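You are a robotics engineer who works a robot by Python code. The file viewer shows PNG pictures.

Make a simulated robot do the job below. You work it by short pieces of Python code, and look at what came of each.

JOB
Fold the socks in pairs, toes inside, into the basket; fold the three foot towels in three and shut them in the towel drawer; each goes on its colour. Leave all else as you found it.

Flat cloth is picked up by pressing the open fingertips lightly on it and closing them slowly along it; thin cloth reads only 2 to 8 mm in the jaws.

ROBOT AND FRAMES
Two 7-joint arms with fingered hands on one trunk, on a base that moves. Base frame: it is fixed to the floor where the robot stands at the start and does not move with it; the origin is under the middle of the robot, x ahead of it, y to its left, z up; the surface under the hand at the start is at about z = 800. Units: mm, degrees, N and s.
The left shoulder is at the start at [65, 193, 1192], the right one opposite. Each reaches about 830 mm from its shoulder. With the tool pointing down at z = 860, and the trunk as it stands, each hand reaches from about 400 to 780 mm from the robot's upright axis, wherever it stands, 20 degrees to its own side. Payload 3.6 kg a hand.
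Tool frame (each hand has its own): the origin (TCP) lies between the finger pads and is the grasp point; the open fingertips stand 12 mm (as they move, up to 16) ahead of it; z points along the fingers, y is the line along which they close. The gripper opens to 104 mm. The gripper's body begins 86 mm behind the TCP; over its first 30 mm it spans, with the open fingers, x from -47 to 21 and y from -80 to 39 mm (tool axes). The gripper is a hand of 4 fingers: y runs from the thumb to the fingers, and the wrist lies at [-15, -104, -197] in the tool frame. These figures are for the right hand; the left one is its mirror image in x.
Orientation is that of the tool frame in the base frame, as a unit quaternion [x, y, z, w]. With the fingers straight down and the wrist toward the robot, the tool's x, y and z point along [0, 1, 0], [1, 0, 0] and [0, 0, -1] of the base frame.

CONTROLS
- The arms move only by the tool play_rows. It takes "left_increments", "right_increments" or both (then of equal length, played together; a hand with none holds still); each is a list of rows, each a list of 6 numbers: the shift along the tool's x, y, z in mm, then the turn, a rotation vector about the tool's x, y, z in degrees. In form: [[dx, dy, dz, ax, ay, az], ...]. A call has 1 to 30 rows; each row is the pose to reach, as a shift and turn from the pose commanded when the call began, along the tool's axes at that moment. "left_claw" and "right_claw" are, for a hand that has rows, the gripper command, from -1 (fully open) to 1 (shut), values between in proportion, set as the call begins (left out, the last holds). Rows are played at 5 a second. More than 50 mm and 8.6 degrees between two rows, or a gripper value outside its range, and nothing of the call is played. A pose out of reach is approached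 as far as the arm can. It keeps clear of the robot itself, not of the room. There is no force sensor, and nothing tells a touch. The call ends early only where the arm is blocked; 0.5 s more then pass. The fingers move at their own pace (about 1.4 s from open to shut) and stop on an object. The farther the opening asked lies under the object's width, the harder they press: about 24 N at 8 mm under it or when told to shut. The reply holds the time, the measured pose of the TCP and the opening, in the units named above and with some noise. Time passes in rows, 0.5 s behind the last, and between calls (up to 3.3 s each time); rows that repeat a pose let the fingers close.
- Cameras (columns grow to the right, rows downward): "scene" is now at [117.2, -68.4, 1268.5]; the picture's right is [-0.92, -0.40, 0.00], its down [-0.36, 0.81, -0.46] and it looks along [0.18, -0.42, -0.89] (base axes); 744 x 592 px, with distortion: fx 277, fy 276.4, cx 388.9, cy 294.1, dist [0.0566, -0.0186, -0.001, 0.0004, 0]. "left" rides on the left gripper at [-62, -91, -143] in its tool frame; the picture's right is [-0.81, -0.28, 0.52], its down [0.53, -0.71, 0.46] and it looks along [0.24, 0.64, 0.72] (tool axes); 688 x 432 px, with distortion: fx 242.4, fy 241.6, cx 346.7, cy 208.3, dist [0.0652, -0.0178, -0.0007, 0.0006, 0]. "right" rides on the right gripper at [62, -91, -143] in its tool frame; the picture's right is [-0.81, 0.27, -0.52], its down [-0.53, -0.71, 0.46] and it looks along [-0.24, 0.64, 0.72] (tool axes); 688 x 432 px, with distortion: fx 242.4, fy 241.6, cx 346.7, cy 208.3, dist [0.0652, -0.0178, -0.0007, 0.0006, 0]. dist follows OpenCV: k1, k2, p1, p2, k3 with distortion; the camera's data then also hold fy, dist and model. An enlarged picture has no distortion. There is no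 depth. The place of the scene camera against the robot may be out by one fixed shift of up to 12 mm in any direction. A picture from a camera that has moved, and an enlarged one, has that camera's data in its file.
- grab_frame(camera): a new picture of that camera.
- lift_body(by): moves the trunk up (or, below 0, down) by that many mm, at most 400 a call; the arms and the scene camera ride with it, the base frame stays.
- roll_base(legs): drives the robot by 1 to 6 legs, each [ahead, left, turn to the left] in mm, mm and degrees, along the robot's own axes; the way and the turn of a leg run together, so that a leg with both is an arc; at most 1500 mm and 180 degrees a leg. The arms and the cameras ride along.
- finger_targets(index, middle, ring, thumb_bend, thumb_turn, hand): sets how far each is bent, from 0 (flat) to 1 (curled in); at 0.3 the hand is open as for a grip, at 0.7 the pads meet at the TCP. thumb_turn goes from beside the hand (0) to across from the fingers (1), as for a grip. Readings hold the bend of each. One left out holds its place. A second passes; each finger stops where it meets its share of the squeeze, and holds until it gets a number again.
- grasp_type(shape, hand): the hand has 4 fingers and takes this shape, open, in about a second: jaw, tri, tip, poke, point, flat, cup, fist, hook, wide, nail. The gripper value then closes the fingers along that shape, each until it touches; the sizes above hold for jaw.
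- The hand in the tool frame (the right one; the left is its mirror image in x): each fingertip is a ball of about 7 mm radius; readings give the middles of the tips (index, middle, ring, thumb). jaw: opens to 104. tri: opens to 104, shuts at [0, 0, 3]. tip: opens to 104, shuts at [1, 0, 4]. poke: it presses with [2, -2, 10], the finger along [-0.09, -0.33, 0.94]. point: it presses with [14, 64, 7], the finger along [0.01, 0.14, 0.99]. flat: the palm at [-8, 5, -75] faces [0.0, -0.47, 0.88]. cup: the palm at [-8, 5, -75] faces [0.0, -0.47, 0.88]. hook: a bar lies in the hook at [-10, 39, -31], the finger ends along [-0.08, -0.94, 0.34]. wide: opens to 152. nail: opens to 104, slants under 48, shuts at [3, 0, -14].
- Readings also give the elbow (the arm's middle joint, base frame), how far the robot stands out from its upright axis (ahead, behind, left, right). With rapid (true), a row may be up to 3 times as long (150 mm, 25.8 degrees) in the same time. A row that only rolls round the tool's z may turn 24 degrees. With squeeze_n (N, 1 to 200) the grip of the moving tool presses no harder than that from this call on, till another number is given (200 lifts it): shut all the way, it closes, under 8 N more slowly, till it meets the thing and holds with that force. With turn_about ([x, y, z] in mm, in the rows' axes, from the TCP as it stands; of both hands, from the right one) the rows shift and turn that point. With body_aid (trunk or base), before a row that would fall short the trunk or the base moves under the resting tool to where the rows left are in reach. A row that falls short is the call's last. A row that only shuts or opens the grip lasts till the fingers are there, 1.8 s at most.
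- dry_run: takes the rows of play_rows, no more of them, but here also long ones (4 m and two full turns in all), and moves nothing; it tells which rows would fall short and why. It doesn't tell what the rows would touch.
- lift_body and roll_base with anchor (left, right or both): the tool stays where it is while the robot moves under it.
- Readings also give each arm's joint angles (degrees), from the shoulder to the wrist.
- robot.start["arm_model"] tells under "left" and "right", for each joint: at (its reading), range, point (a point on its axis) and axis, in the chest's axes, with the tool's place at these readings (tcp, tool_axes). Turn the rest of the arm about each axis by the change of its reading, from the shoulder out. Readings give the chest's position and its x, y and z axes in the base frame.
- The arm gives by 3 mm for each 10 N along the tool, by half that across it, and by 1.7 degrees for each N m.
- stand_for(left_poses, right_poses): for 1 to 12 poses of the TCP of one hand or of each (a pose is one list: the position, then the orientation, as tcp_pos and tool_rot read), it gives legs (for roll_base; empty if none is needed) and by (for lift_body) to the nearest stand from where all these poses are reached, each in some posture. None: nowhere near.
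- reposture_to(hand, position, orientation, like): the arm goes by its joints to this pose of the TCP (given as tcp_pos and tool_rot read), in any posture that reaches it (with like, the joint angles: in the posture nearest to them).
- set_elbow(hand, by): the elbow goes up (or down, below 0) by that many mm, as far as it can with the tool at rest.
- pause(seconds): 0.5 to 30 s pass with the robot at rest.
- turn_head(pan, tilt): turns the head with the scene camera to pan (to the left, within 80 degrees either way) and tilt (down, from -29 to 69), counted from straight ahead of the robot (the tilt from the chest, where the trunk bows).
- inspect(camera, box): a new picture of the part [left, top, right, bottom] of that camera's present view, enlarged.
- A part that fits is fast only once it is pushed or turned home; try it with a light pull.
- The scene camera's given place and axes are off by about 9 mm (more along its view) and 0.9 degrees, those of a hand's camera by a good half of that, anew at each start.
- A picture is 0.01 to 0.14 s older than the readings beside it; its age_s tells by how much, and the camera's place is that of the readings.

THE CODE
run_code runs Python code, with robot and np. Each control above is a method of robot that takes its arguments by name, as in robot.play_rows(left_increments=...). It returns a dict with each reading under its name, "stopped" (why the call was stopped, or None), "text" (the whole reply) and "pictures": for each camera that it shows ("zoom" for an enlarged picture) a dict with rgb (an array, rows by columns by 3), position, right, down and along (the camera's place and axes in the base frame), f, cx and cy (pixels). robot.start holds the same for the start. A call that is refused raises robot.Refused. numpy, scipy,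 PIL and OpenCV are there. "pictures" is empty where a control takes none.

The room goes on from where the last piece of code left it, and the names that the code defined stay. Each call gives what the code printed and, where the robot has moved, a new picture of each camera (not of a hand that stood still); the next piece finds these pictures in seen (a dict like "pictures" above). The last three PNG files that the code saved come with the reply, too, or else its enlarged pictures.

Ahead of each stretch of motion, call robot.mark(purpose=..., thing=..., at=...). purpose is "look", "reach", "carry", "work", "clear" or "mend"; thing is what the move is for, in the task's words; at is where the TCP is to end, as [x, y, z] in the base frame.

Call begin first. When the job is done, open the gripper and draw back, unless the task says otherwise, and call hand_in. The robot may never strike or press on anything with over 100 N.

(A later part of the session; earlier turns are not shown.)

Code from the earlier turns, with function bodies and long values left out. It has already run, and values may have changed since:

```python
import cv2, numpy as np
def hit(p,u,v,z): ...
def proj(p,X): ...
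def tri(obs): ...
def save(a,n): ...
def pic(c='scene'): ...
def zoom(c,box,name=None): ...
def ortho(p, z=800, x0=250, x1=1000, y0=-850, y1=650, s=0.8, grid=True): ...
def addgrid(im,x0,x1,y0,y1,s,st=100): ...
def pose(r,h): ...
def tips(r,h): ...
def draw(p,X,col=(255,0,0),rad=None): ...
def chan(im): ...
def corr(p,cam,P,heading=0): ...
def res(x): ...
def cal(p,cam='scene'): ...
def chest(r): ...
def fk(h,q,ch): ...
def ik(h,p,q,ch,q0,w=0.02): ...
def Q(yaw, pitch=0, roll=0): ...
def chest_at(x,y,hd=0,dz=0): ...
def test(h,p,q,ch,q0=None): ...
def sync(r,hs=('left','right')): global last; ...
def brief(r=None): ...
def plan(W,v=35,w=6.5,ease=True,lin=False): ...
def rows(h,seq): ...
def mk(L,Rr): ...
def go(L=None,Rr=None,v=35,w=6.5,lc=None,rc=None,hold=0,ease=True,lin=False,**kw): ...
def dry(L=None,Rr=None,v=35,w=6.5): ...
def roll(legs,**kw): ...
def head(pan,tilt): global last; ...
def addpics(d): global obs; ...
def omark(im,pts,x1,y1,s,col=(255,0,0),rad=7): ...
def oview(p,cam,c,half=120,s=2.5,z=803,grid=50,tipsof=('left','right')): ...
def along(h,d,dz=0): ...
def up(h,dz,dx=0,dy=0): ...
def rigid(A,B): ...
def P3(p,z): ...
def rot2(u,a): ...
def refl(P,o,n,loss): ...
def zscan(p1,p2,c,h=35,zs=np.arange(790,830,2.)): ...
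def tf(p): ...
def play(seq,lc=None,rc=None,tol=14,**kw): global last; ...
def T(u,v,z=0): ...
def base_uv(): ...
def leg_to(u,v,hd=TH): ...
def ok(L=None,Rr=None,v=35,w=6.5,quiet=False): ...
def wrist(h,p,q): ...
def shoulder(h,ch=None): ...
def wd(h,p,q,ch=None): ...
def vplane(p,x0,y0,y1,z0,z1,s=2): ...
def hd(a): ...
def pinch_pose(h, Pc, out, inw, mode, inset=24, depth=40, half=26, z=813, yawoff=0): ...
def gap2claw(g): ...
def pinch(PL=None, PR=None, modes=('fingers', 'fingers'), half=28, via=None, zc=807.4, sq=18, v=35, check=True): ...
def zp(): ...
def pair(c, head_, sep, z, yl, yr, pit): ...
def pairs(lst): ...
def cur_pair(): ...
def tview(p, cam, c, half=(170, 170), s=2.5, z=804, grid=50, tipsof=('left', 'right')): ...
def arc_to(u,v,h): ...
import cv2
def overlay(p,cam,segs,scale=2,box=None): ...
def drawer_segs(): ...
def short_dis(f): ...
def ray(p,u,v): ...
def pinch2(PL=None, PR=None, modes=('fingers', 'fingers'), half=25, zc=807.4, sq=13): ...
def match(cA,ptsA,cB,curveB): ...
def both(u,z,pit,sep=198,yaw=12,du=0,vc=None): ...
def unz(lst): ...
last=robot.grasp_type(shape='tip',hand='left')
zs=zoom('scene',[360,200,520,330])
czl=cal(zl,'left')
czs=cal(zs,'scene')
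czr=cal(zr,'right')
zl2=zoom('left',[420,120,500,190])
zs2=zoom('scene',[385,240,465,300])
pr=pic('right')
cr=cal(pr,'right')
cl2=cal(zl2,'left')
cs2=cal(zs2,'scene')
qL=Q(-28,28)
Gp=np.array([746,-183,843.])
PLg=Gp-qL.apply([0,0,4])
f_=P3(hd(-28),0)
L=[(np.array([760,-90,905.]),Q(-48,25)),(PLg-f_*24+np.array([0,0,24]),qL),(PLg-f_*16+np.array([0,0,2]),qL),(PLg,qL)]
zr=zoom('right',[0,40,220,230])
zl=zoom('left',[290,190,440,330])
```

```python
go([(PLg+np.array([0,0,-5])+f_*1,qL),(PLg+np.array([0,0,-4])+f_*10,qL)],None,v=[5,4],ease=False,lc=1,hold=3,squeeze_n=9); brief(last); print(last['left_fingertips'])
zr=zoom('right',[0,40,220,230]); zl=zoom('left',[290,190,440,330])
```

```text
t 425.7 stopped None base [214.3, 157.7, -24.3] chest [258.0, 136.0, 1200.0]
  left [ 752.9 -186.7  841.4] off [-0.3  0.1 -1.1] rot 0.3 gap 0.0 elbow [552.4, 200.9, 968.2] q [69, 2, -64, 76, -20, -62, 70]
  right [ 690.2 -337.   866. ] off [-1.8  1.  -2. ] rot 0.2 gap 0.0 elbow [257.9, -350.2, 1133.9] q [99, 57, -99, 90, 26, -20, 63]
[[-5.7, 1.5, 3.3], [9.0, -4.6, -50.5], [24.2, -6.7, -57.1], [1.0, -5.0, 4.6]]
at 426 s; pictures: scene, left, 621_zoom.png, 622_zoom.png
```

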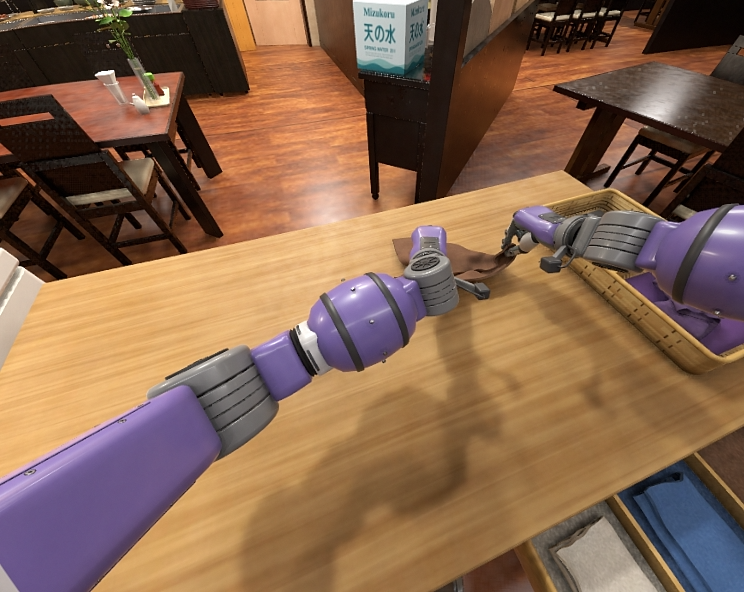

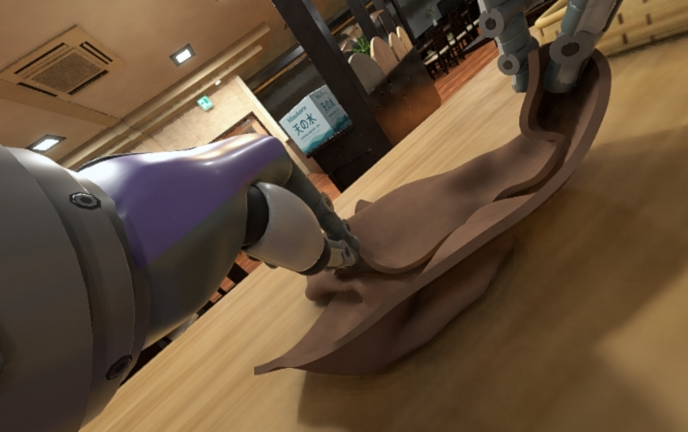

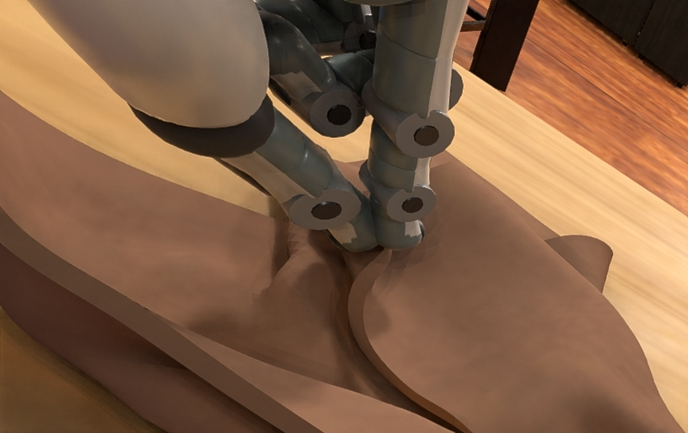

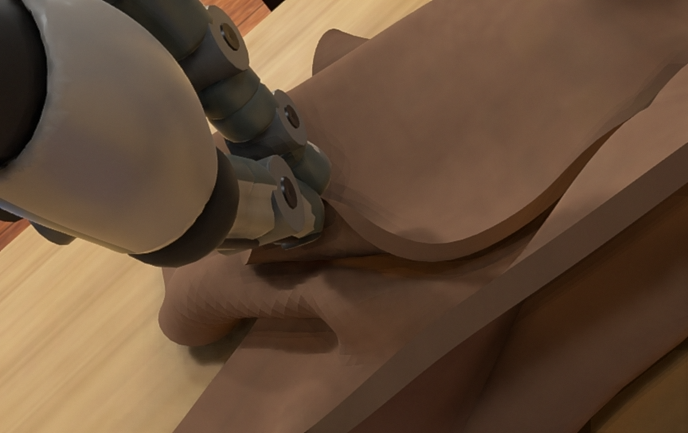

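```python
robot.mark(purpose='mend',thing='brown foot towel (second corner, missed pinch)',at=[735,-178,865])
go([(PLg+np.array([0,0,22])-f_*8,qL)],None,v=12,lc=gap2claw(34)); brief(last); print(tips(last,'left'))
zr=zoom('right',[0,60,200,230]); zl=zoom('left',[310,220,450,350]); czr=cal(zr,'right'); czl=cal(zl,'left')
```

```text
t 426.9 stopped None base [214.3, 157.7, -24.3] chest [258.0, 136.0, 1200.0]
  left [ 737.5 -178.6  868.4] off [ 0.2 -0.2 -0.1] rot 0.4 gap 34.3 elbow [552.0, 207.9, 970.0] q [68, 4, -64, 84, -18, -67, 67]
  right [ 690.1 -337.   866. ] off [-1.9  1.  -2. ] rot 0.2 gap 0.0 elbow [257.9, -350.2, 1133.9] q [99, 57, -99, 90, 26, -20, 63]
[[ 758.497 -189.472  876.134]
 [ 719.003 -157.215  909.236]
 [ 721.035 -141.47   914.994]
 [ 719.757 -168.71   854.846]]
at 427 s; pictures: scene, left, 625_zoom.png, 626_zoom.png
```

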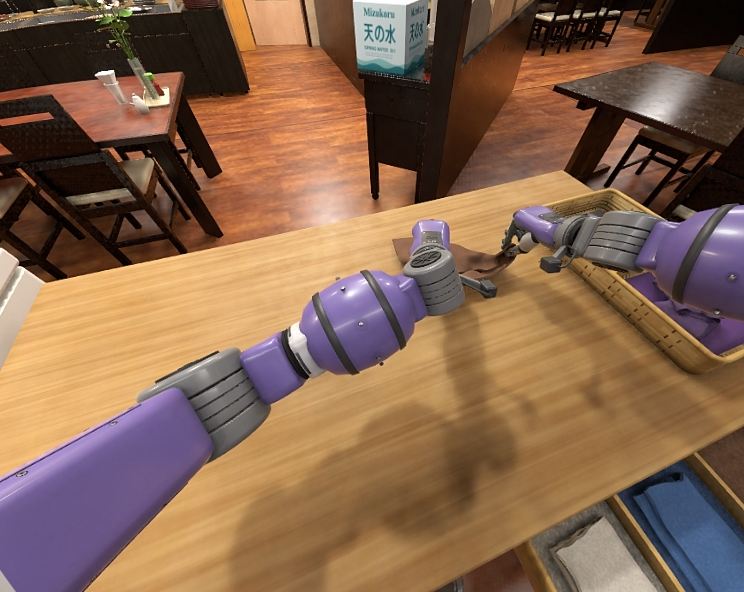

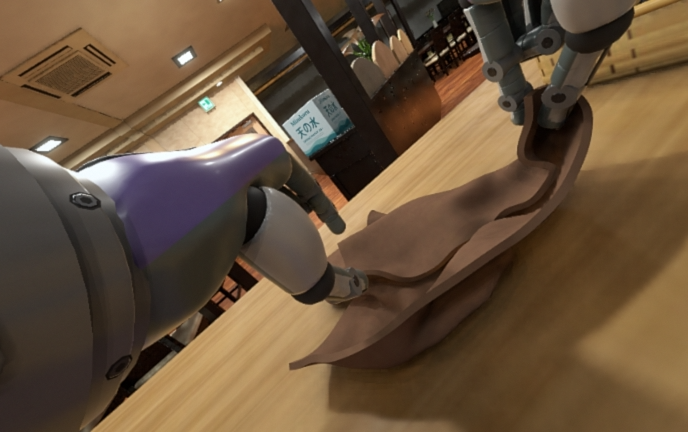

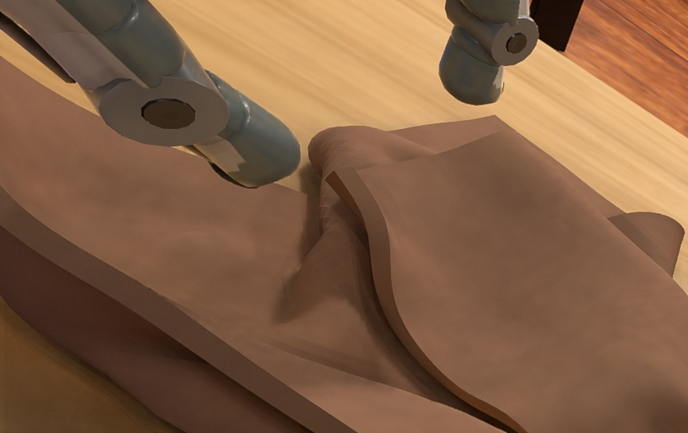

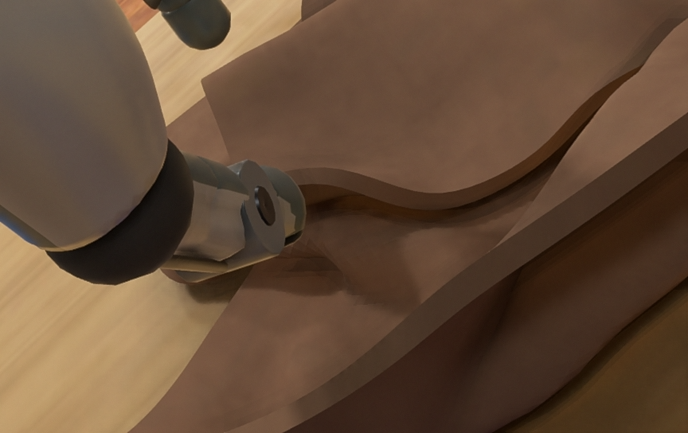

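```python
print('fold',tri([(czr,497,117),(czl,202,79)]))
for z_ in (826,831,836,841): print(z_,'P4',hit(czr,334,173,z_).round(1),'hump',hit(czr,378,205,z_).round(1),hit(czl,330,170,z_).round(1),'dip',hit(czr,393,290,z_).round(1),hit(czl,435,193,z_).round(1))
l=match(czl,[(210,110),(224,155)],czr,[(334,173),(400,160),(440,150),(497,125)])
print('shadow tip',tri([(czr,280,320),(czl,345,272)]))
print(czr['position'],czl['position'])
```

```text
fold (array([ 801.803, -184.935,  847.046]), [2.0723904537523055, 2.0723904537523827])
826 P4 [ 764.3 -163.   826. ] hump [ 759.9 -177.1  826. ] [ 750.  -189.1  826. ] dip [ 729.2 -198.1  826. ] [ 716.6 -198.3  826. ]
831 P4 [ 757.6 -166.3  831. ] hump [ 753.3 -179.9  831. ] [ 743. -188.  831.] dip [ 723.7 -200.2  831. ] [ 711.  -196.8  831. ]
836 P4 [ 750.8 -169.6  836. ] hump [ 746.7 -182.7  836. ] [ 736.  -186.9  836. ] dip [ 718.2 -202.3  836. ] [ 705.3 -195.3  836. ]
841 P4 [ 744.1 -173.   841. ] hump [ 740.1 -185.6  841. ] [ 729.  -185.8  841. ] dip [ 712.7 -204.4  841. ] [ 699.7 -193.8  841. ]
(210, 110) [460. 141.] [ 793.  -180.2  839.6] 0.24
(224, 155) [411. 157.] [ 780.1 -173.7  833.4] 0.1
shadow tip (array([ 729.316, -175.624,  809.373]), [7.372939196632478, 7.37293919663235])
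[ 571.811 -258.345  968.896] [ 575.876 -161.417  950.494]
at 427 s; pictures: none, as the robot has not moved
```

```python
qL=Q(-35,36)
go([(np.array([716,-148,878.]),qL)],None,v=14); brief(last); print(tips(last,'left'))
zr=zoom('right',[30,90,170,200]); zl=zoom('left',[330,215,450,325]); czr=cal(zr,'right'); czl=cal(zl,'left'); zs=zoom('scene',[385,240,465,300])
```

```text
t 428.2 stopped None base [214.3, 157.7, -24.3] chest [259.6, 136.1, 1198.6]
  left [ 714.1 -148.3  878. ] off [-1.9 -0.3  0. ] rot 0.5 gap 34.5 elbow [553.8, 269.0, 953.3] q [64, 14, -67, 98, -25, -62, 70]
  right [ 690.2 -337.1  866. ] off [-1.8  0.9 -2. ] rot 0.2 gap 0.0 elbow [260.6, -349.2, 1132.3] q [100, 57, -99, 90, 26, -20, 63]
[[ 732.511 -160.905  889.003]
 [ 693.763 -121.749  914.722]
 [ 697.064 -105.945  919.672]
 [ 699.455 -137.506  861.71 ]]
at 428 s; pictures: scene, left, 629_zoom.png, 630_zoom.png, 631_zoom.png
```

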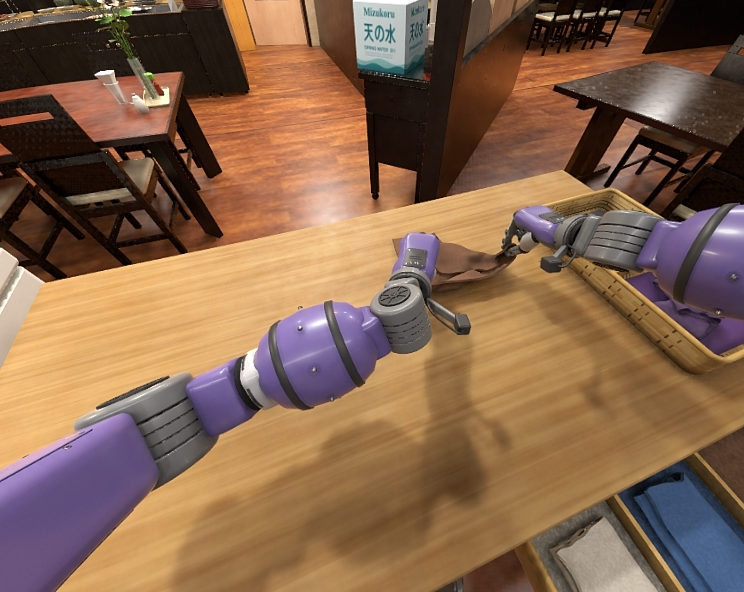

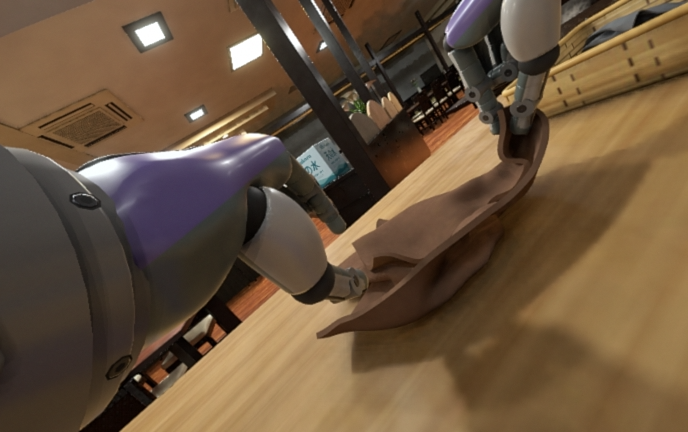

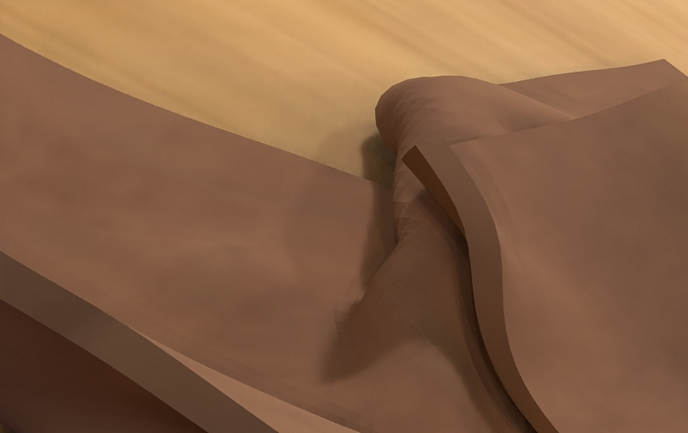

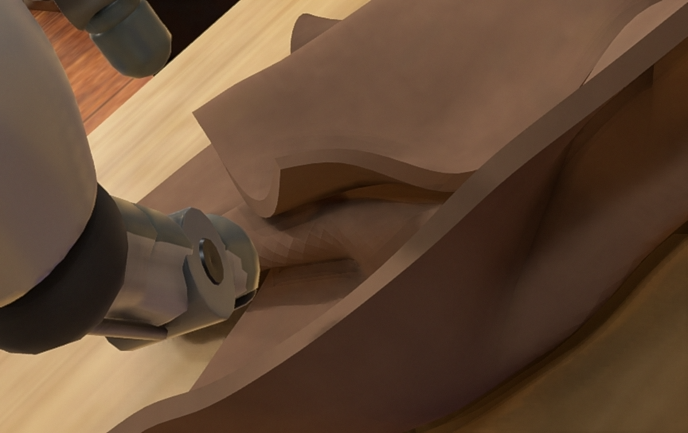

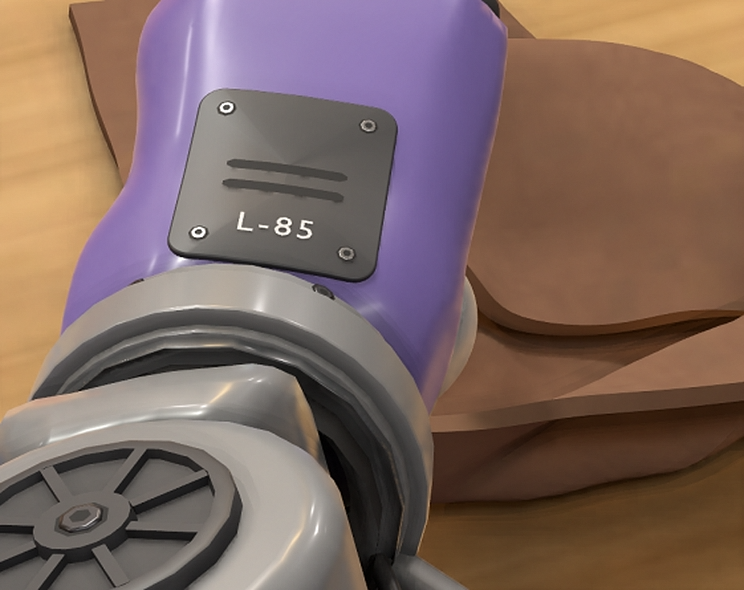

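```python
print('tip top',tri([(czr,415,145),(czl,276,156)]),'tip bot',tri([(czr,402,158),(czl,281,170)]))
l=match(czl,[(272,190),(258,202),(235,178),(215,145),(193,112)],czr,[(415,145),(450,145),(500,137),(570,120),(640,98),(680,85)])
czs=cal(zs,'scene')
e=match(czs,[(472,270),(490,295),(520,315),(560,323),(620,320)],czr,[(447,145),(480,190),(500,240),(503,300),(515,370),(560,432)])
e=match(czs,[(472,270),(490,295),(520,315),(560,323)],czl,[(276,156),(320,149),(370,153),(420,168),(470,172)])
e=match(czl,[(300,151),(330,149),(370,153),(420,168)],czr,[(415,145),(447,145),(480,190),(500,240),(503,300),(515,370),(560,432)])
```

```text
tip top (array([ 740.572, -174.612,  844.526]), [0.13499322857916723, 0.1349932285790201]) tip bot (array([ 740.168, -173.441,  841.328]), [0.21320034397013451, 0.21320034397027235])
(272, 190) [415. 145.] [ 748.2 -170.8  837.1] 1.35
(258, 202) [415. 145.] [ 753.5 -168.2  834.1] 0.61
(235, 178) [510. 135.] [ 772.8 -173.2  833.2] 0.03
(215, 145) [595. 112.] [ 789.7 -179.4  836.7] 0.12
(193, 112) [671.  88.] [ 807.2 -185.5  841.5] 0.05
(472, 270) [506. 315.] [ 736.6 -194.5  822.3] 0.11
(490, 295) [515. 370.] [ 734.  -199.2  813.7] 0.07
(520, 315) [560. 432.] [ 733.5 -208.9  803.5] 0.44
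(560, 323) [560. 432.] [ 722.3 -211.7  812.8] 2.0
(620, 320) [560. 432.] [ 707.1 -216.1  827.6] 2.49
(472, 270) [356. 152.] [ 721.8 -183.   841.1] 0.07
(490, 295) [377. 155.] [ 712.4 -182.3  842.2] 0.03
(520, 315) [445. 170.] [ 716.9 -195.5  825.2] 0.07
(560, 323) [470. 172.] [ 710.7 -199.7  825.1] 2.82
(300, 151) [478. 187.] [ 745.7 -182.   838.6] 0.06
(330, 149) [494. 226.] [ 742.4 -187.1  835. ] 0.05
(370, 153) [502. 279.] [ 736.9 -192.4  829.7] 0.14
(420, 168) [511. 345.] [ 732.  -198.3  820.6] 0.08
at 428 s; pictures: none, as the robot has not moved
```

```python
robot.mark(purpose='mend',thing='brown foot towel (second corner, pinch again)',at=[750,-188,836])
qL=Q(-55,20); Pi=np.array([756,-197,838.]); yv=qL.apply([0,1,0]); zv=qL.apply([0,0,1])
PLg=Pi-23*yv-4*zv; f_=P3(hd(-55),0)
L=[(PLg-f_*5+np.array([0,0,24]),qL),(PLg-f_*2+np.array([0,0,8]),qL),(PLg,qL)]
assert ok(L,None)
go(L,None,v=[18,12,6],lc=gap2claw(32)); brief(last); print(tips(last,'left'))
zr=zoom('right',[30,70,200,200]); zl=zoom('left',[310,205,430,315])
```

```text
t 430.1 stopped None base [214.3, 157.7, -24.3] chest [259.5, 136.1, 1199.1]
  left [ 742.  -177.7  833.4] off [-0.8  0.5 -0.5] rot 0.2 gap 34.3 elbow [603.8, 249.6, 1006.7] q [78, 15, -73, 79, 16, -41, 46]
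  right [ 690.2 -337.   865.9] off [-1.8  1.  -2.1] rot 0.2 gap 0.0 elbow [260.6, -349.2, 1132.3] q [100, 57, -99, 90, 26, -20, 63]
[[ 756.374 -197.536  837.74 ]
 [ 738.238 -155.374  877.609]
 [ 747.565 -142.939  884.208]
 [ 730.069 -159.566  822.845]]
at 430 s; pictures: scene, left, 635_zoom.png, 636_zoom.png
```

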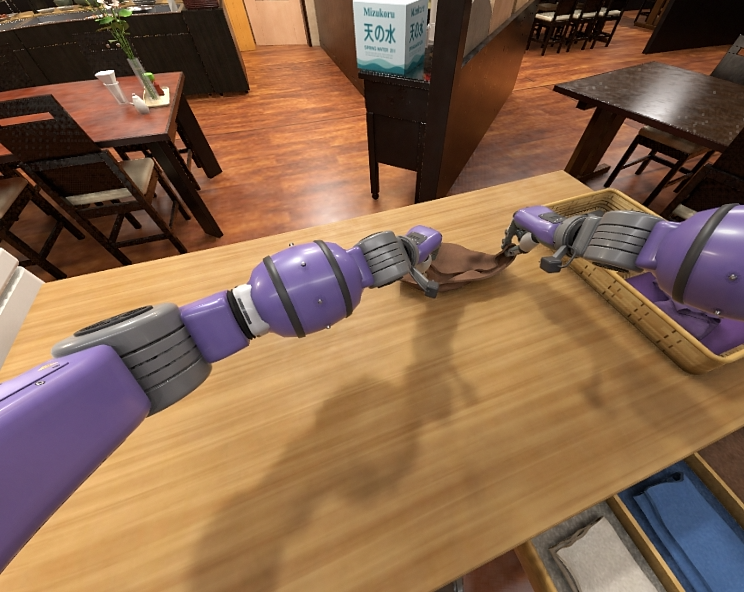

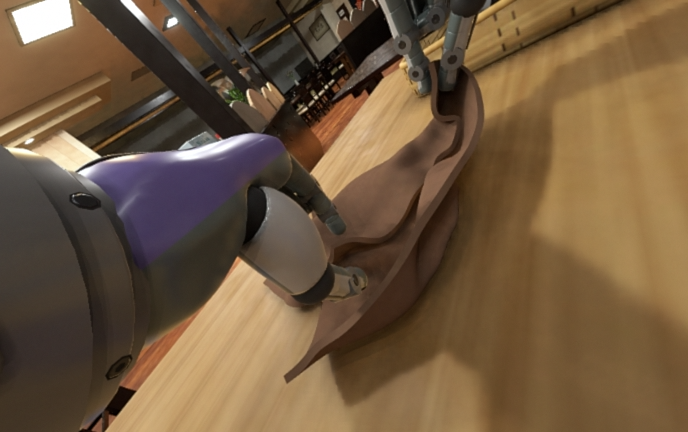

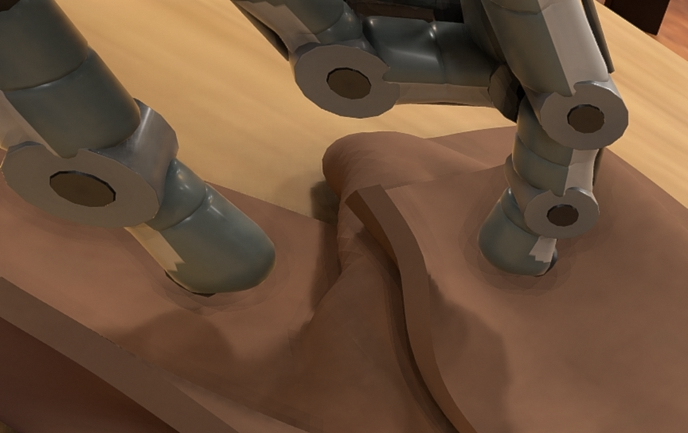

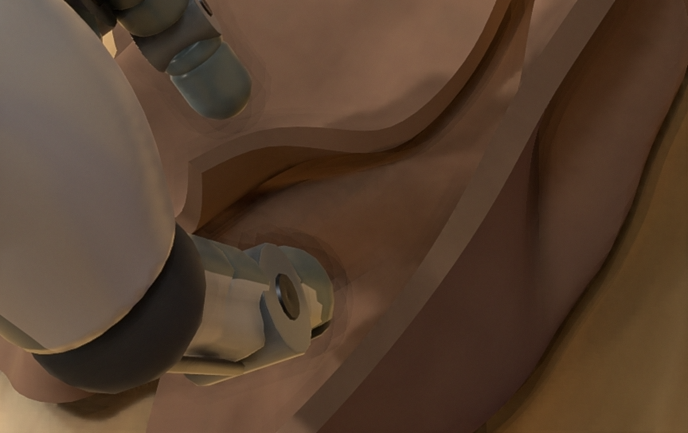

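```python
dx=np.array([2,0,0])
go([(PLg+yv*3+np.array([0,0,-4])+dx,qL),(PLg+yv*16+np.array([0,0,-5])+dx,qL)],None,v=[3,6],ease=False,lc=1,hold=3,squeeze_n=9); brief(last); print(last['left_fingertips'])
zr=zoom('right',[30,70,200,200]); zl=zoom('left',[310,205,430,315])
```

```text
t 432.0 stopped None base [214.3, 157.7, -24.3] chest [259.5, 136.1, 1199.1]
  left [ 753.1 -189.9  834.4] off [-0.3  0.6  0. ] rot 0.2 gap 0.0 elbow [607.1, 236.0, 1015.7] q [80, 13, -73, 74, 18, -39, 45]
  right [ 690.1 -337.   866. ] off [-1.9  1.  -2. ] rot 0.2 gap 0.0 elbow [260.6, -349.2, 1132.3] q [100, 57, -99, 90, 26, -20, 63]
[[-0.9, 6.9, 4.6], [9.9, -4.1, -48.5], [24.7, -6.4, -56.3], [-0.5, -11.1, 4.2]]
at 432 s; pictures: scene, left, 639_zoom.png, 640_zoom.png
```

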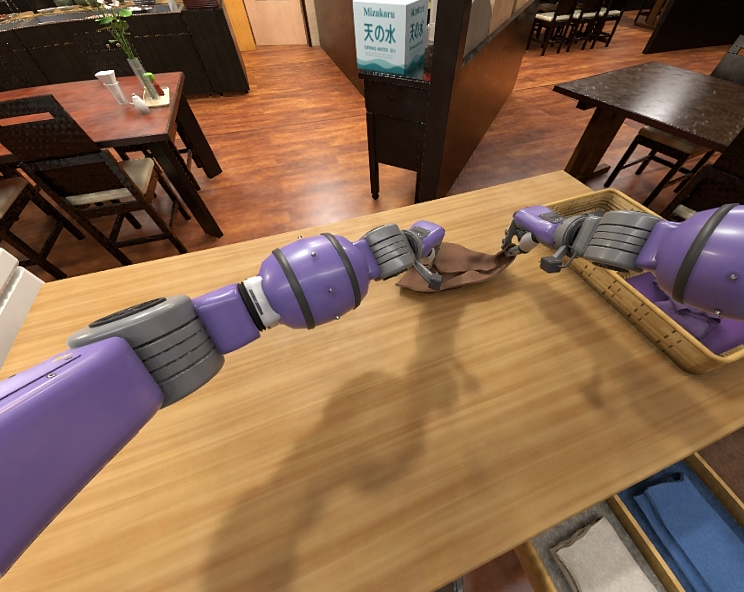

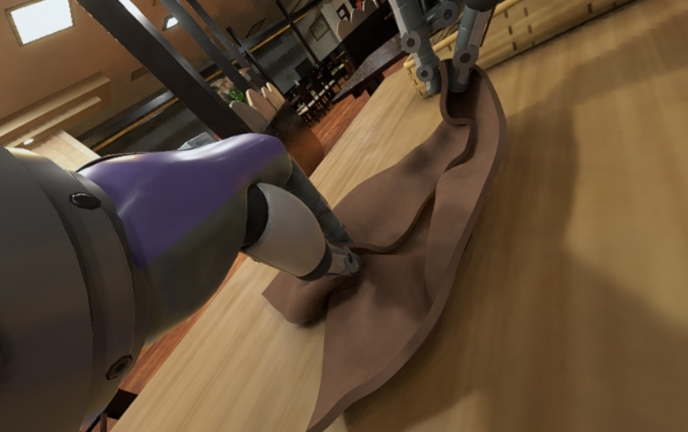

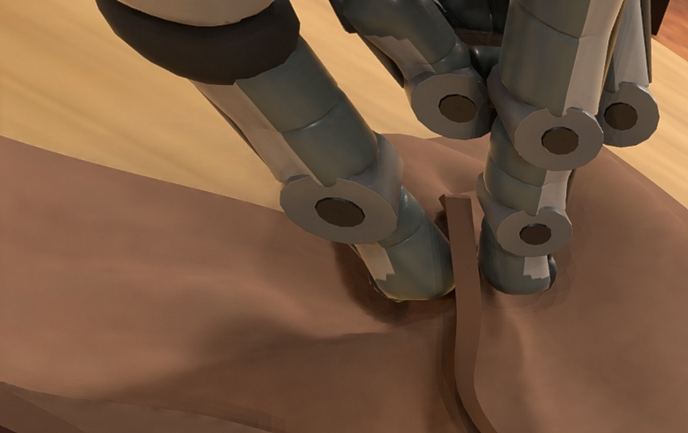

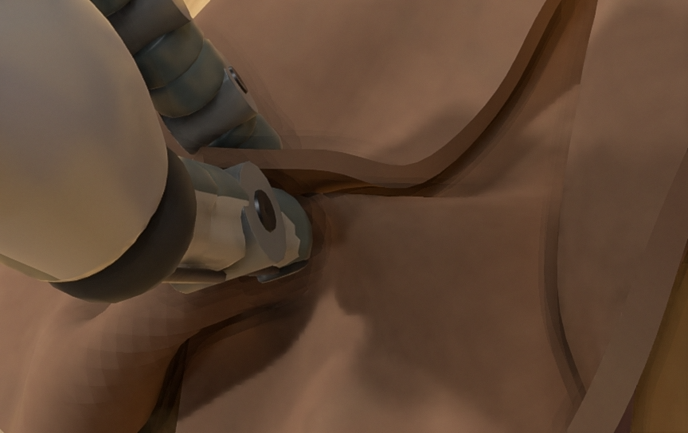

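```python
bx,by,HW=last['robot x, y, heading']
def Wf(a,l,z): return P3(np.array([bx,by])+hd(HW)*a+hd(HW+90)*l,z)
def wf(p): d=np.array(p[:2])-[bx,by]; return np.round([d@hd(HW),d@hd(HW+90),p[2]],1)
LC=-10
def bothw(a,z,pit,sep=198,yaw=12,du=0):
    return (Wf(a+du/2,LC+sep/2,z),Q(HW-yaw,pit)),(Wf(a-du/2,LC-sep/2,z),Q(HW+yaw,pit))
robot.mark(purpose='work',thing='brown foot towel (lift and spread)',at=[float(x) for x in Wf(706,LC,1150)])
fin=bothw(706,1155,25,sep=192)
L=[(np.array([762,-175,880.]),Q(-52,22)),(np.array([828,-108,1020.]),Q(-44,24)),fin[0]]
Rr=[(np.array([700,-330,895.]),Q(-8,21)),(np.array([758,-280,1022.]),Q(-10,24)),fin[1]]
assert ok(L,Rr)
go(L,Rr,v=[20,30,30],squeeze_n=8); brief(last); print(last['left_fingertips'],last['right_fingertips'])
z=zoom('scene',[290,30,500,290])
```

```text
t 435.6 stopped None base [214.3, 157.7, -24.3] chest [259.5, 135.9, 1198.8]
  left [ 894.   -52.7 1154.5] off [ 0.9  1.7 -0.5] rot 0.3 gap 0.0 elbow [666.0, 305.3, 1163.0] q [108, 30, -57, 85, 42, -67, 37]
  right [ 814.6 -228.2 1154.6] off [ 0.5  1.2 -0.4] rot 0.3 gap 0.0 elbow [367.0, -299.2, 1260.0] q [131, 36, -95, 86, 56, -49, 54]
[[-1.0, 6.4, 4.9], [9.1, -1.9, -60.2], [25.2, -4.0, -66.7], [1.0, -9.8, 3.9]] [[2.8, 6.8, 5.7], [-8.3, -2.9, -58.9], [-24.8, -3.9, -66.0], [0.0, -10.6, 3.7]]
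at 436 s; pictures: scene, right, left, 644_zoom.png
```

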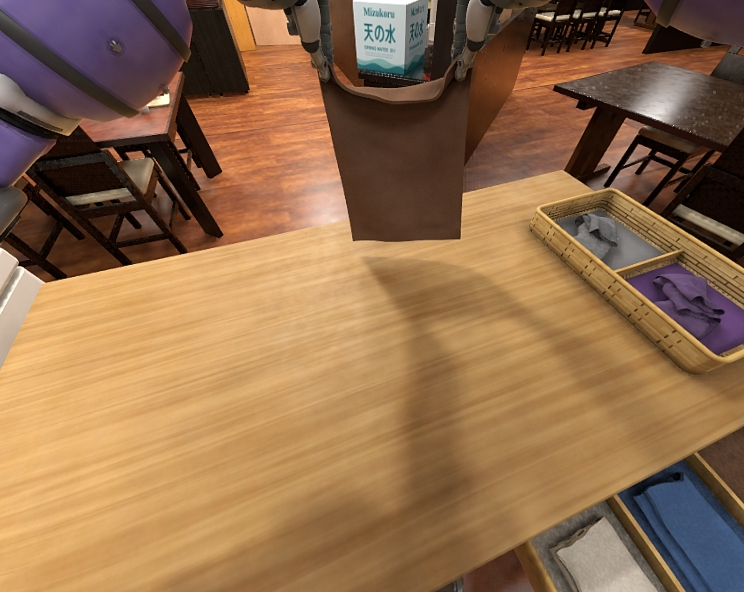

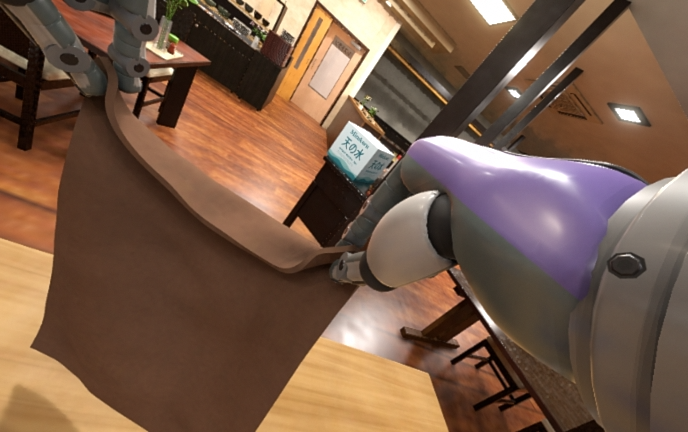

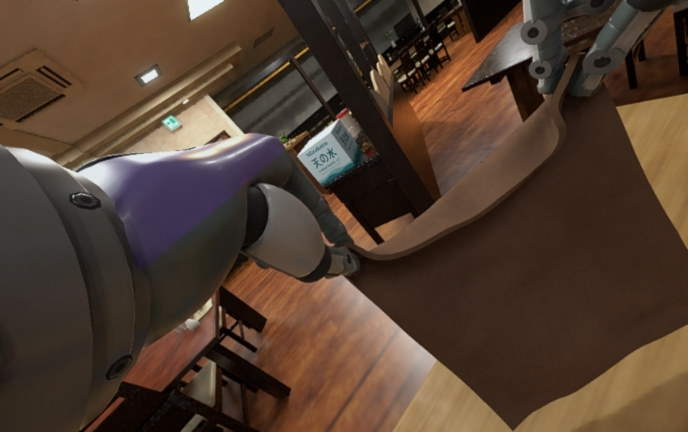

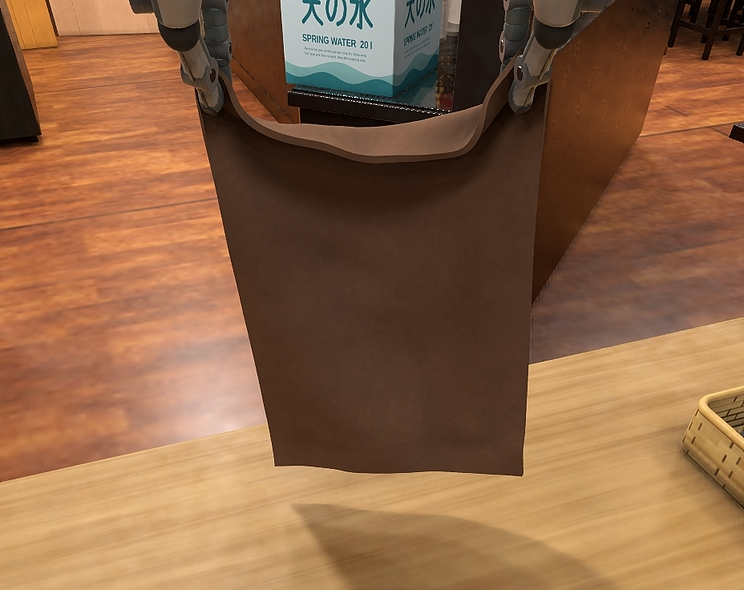

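```python
cz=cal(z,'scene'); pl=pic('left'); pr=pic('right'); cl=cal(pl,'left'); cr=cal(pr,'right')
BL=tri([(cz,274,465),(cl,512,430),(cr,31,347)]); print(wf(BL[0]),BL[1])
def hitplane(c_,u,v,a):
    o=np.array(c_['position']); w=ray(c_,u,v); n=P3(hd(HW),0); t=((Wf(a,0,0)-o)@n)/(w@n); return o+t*w
print(wf(hitplane(cz,523,476,wf(BL[0])[0])), 'left side',wf(hitplane(cz,200,110,704)),'right side',wf(hitplane(cz,547,110,704)))
print(wf(tips(last,'left')[3]),wf(tips(last,'right')[3]))
e=match(cz,[(225,80),(245,115),(280,140),(340,153),(400,160),(460,155),(480,135),(495,90)],cl,[(340,245),(370,256),(410,253),(450,230),(490,207),(530,175),(555,145),(560,120),(558,100),(570,65)])
print(np.linalg.norm(np.diff(e,axis=0),axis=1).sum()); print(np.array([wf(x) for x in e]))
```

```text
[690.7  80.1 851. ] [1.4217715151467447, 0.8798210083650383, 0.9066606755910278]
[ 690.7 -166.8  836.7] left side [ 704.   100.6 1137.5] right side [ 704.  -126.4 1136.6]
[ 699.2   90.4 1146.9] [ 698.1 -106.4 1146.8]
(225, 80) [349. 248.] [ 892.1  -58.4 1152.6] 0.04
(245, 115) [373. 256.] [ 888.1  -67.6 1134. ] 0.03
(280, 140) [410. 253.] [ 869.4  -84.5 1122.8] 0.27
(340, 153) [456. 227.] [ 855.8 -121.7 1114.3] 0.17
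(400, 160) [501. 198.] [ 840.8 -159.5 1109.2] 0.22
(460, 155) [542. 160.] [ 828.2 -199.4 1110.6] 0.05
(480, 135) [557. 136.] [ 820.  -208.4 1123.4] 0.1
(495, 90) [558. 100.] [ 815.8 -212.8 1148.2] 0.04
215.30324369280083
[[ 706.7   82.  1152.6]
 [ 706.8   71.9 1134. ]
 [ 696.8   48.8 1122.8]
 [ 699.7    9.3 1114.3]
 [ 701.5  -31.3 1109.2]
 [ 706.5  -72.8 1110.6]
 [ 702.7  -84.4 1123.4]
 [ 700.7  -90.2 1148.2]]
at 439 s; pictures: none, as the robot has not moved
```

```python
z=zoom('scene',[290,30,500,290]); cz=cal(z,'scene'); zl=zoom('left',[480,300,688,432]); zr=zoom('right',[0,290,290,432])
```

```text
at 440 s; pictures: 648_zoom.png, 649_zoom.png, 650_zoom.png
```

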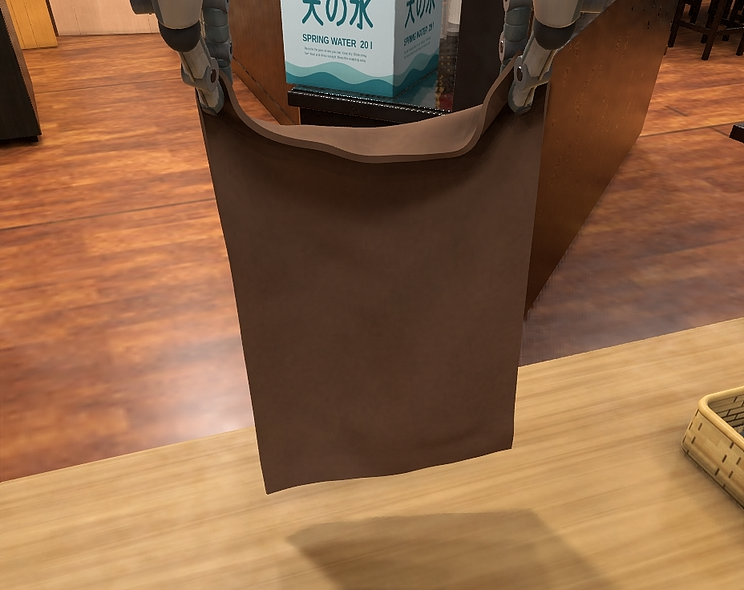

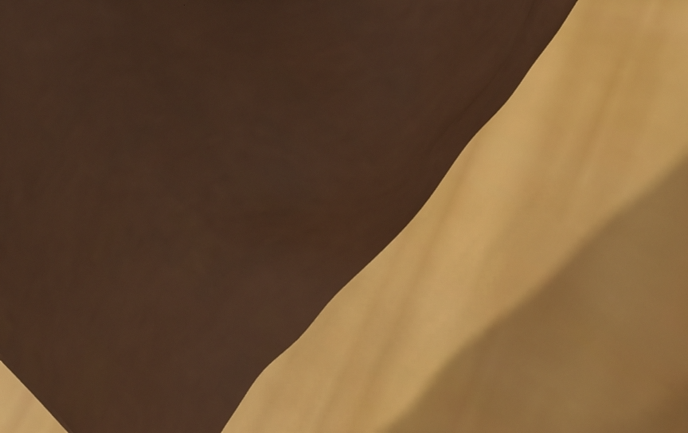

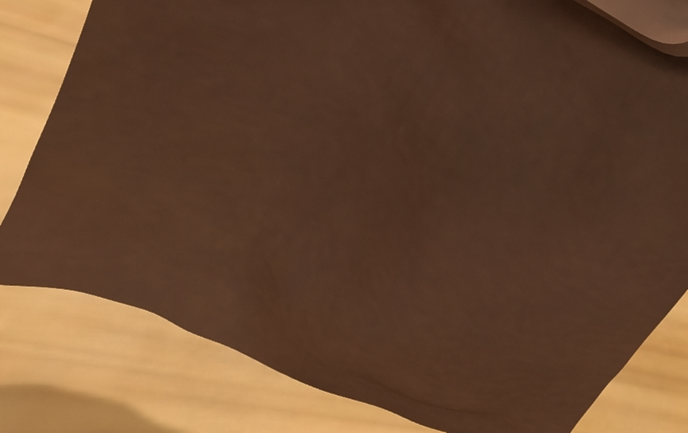

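```python
robot.mark(purpose='work',thing='brown foot towel (lay flat)',at=[float(x) for x in Wf(456,LC,915)])
SEP=210
L,Rr=unz([bothw(706,1150,25,sep=SEP)])
go(L,Rr,v=4,ease=False); brief(last); print(last['left_fingertips'],last['right_fingertips'])
z=zoom('scene',[290,30,500,290])
```

```text
t 440.5 stopped None base [214.3, 157.7, -24.3] chest [259.6, 136.0, 1198.8]
  left [ 897.8  -45.4 1149. ] off [ 1.   0.8 -1. ] rot 0.2 gap 0.0 elbow [666.1, 313.9, 1159.0] q [106, 31, -57, 86, 42, -66, 37]
  right [ 810.9 -237.1 1150. ] off [0.5 0.5 0. ] rot 0.3 gap 0.0 elbow [359.7, -305.6, 1255.0] q [131, 38, -95, 86, 56, -48, 53]
[[-1.0, 6.4, 4.9], [9.1, -1.9, -60.2], [25.2, -4.0, -66.7], [2.1, -9.6, 4.2]] [[2.8, 6.8, 5.7], [-8.3, -2.9, -58.9], [-24.8, -3.9, -66.0], [-0.1, -10.2, 4.1]]
at 441 s; pictures: scene, right, left, 652_zoom.png
```

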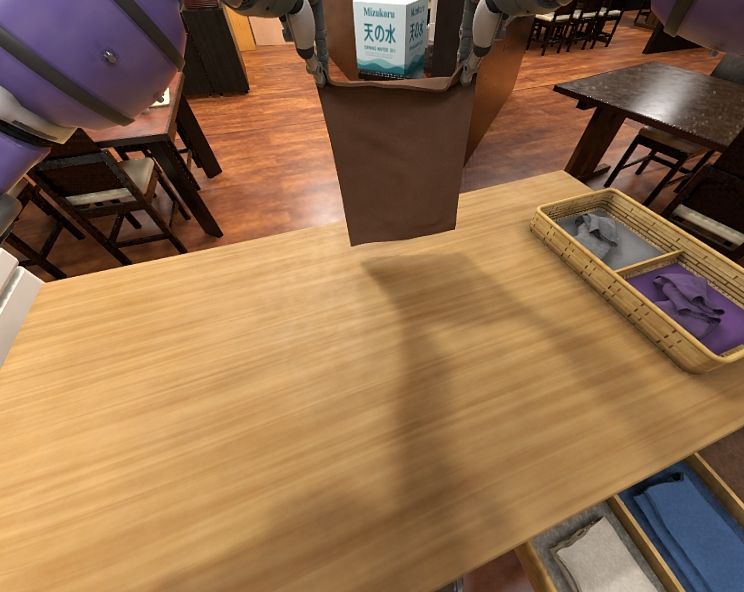

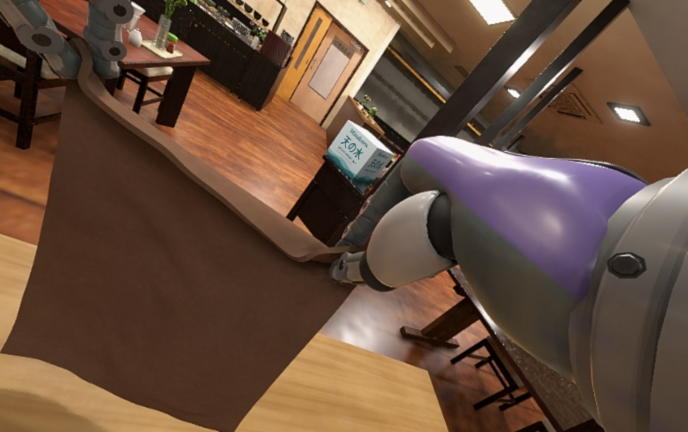

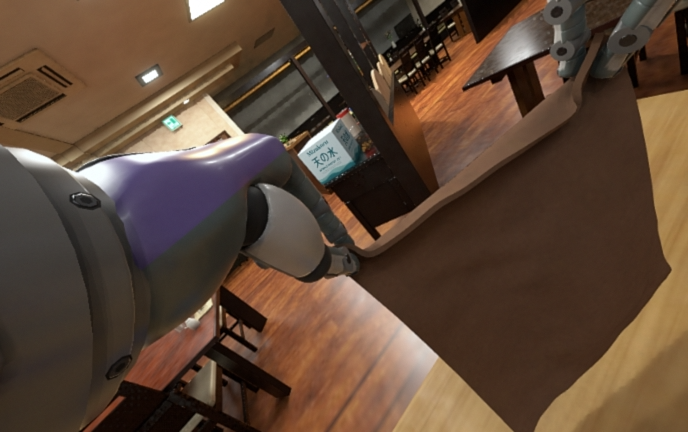

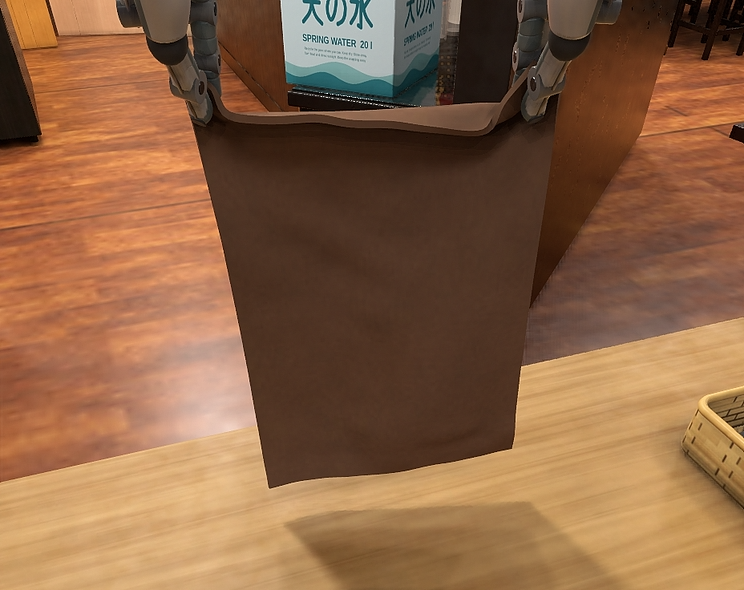

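```python
z=zoom('scene',[290,30,500,290]); cz=cal(z,'scene'); pl=pic('left'); pr=pic('right'); save(z['rgb'],'a.png'); save(pl['rgb'],'b.png'); save(pr['rgb'],'c.png')
```

```text
at 441 s; pictures: a.png, b.png, c.png
```

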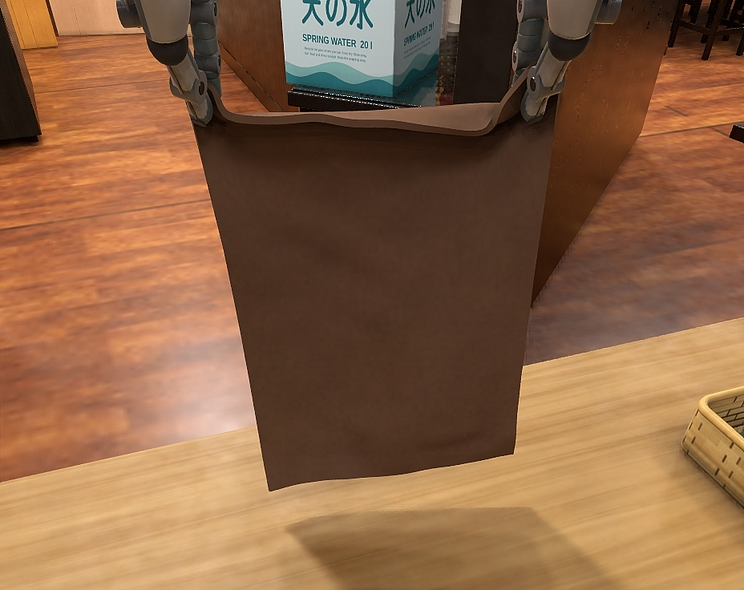

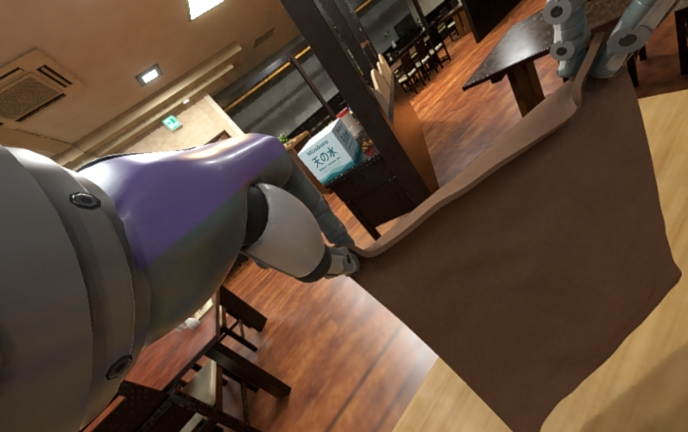

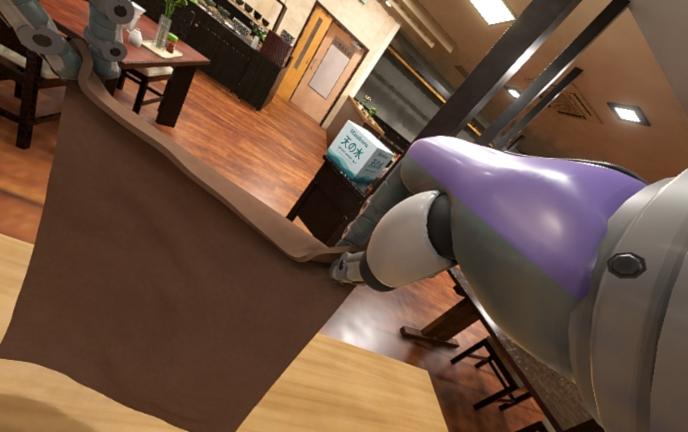

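```python
cl=cal(pl,'left'); cr=cal(pr,'right')
a=tri([(cz,269,491),(cr,-2,357)]); b=tri([(cz,514,454),(cl,681,277)]); print(wf(a[0]),a[1],wf(b[0]),b[1],np.linalg.norm(a[0]-b[0]))
```

```text
[677.6  87.4 828.7] [0.5507238313972045, 0.5507238313970695] [ 710.8 -162.   851.7] [4.753938510395778, 4.753938510395974] 252.57735024604483
at 441 s; pictures: none, as the robot has not moved
```

```python
def bothz(a,z,pit,dzl=0,du=0,sep=None):
    l_,r_=bothw(a,z,pit,sep=sep or SEP,du=du); return (l_[0]+np.array([0,0,dzl]),l_[1]),r_
L,Rr=unz([bothz(674,1126,25,15),bothz(566,1020,25,14,-4),bothz(456,915,22,13,-4)])
assert ok(L,Rr)
go(L,Rr,v=30); brief(last)
def wview(p,cam,c,half=(170,170),s=2.5,z=804,grid=50):
    c_=cal(p,cam); n0,n1=int(2*half[0]*s),int(2*half[1]*s)
    A=c[0]+half[0]-np.arange(n0)/s; Lq=c[1]+half[1]-np.arange(n1)/s
    AA,LL=np.meshgrid(A,Lq,indexing='ij'); P=np.array([bx,by])+AA[...,None]*hd(HW)+LL[...,None]*hd(HW+90)
    P=np.concatenate([P,np.full(AA.shape+(1,),float(z))],-1).reshape(-1,3)
    uv=np.array(proj(c_,P)).reshape(n0,n1,2).astype(np.float32)
    img=cv2.remap(p['rgb'],uv[...,0],uv[...,1],cv2.INTER_CUBIC).copy()
    for a in np.arange(np.ceil((c[0]-half[0])/grid)*grid,c[0]+half[0],grid):
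        y=int((c[0]+half[0]-a)*s); cv2.line(img,(0,y),(n1,y),(190,190,190),1); cv2.putText(img,str(int(a)),(2,y-2),0,0.42,(255,255,0),1)
    for l in np.arange(np.ceil((c[1]-half[1])/grid)*grid,c[1]+half[1],grid):
        x=int((c[1]+half[1]-l)*s); cv2.line(img,(x,0),(x,n0),(190,190,190),1); cv2.putText(img,str(int(l)),(x+2,12),0,0.42,(255,255,0),1)
    for h in ('left','right'):
        for t in tips(last,h):
            w=wf(t); cv2.circle(img,(int((c[1]+half[1]-w[1])*s),int((c[0]+half[0]-w[0])*s)),int(7*s),(255,0,0),1)
    return img
z=zoom('scene',[295,200,505,360]); save(wview(z,'scene',(576,-15)),'tv.png')
```

```text
t 444.3 stopped None base [214.3, 157.7, -24.3] chest [257.3, 135.1, 1200.4]
  left [667.3  56.4 927.5] off [ 0.1 -1.1 -0.5] rot 0.3 gap 0.0 elbow [582.2, 456.9, 1042.4] q [68, 53, -68, 141, 4, -76, 70]
  right [ 584.6 -135.8  914. ] off [ 0.2 -0.2 -1. ] rot 0.1 gap 0.0 elbow [257.0, -347.3, 1132.9] q [100, 57, -106, 139, 0, -70, 92]
at 444 s; pictures: scene, right, left, tv.png
```

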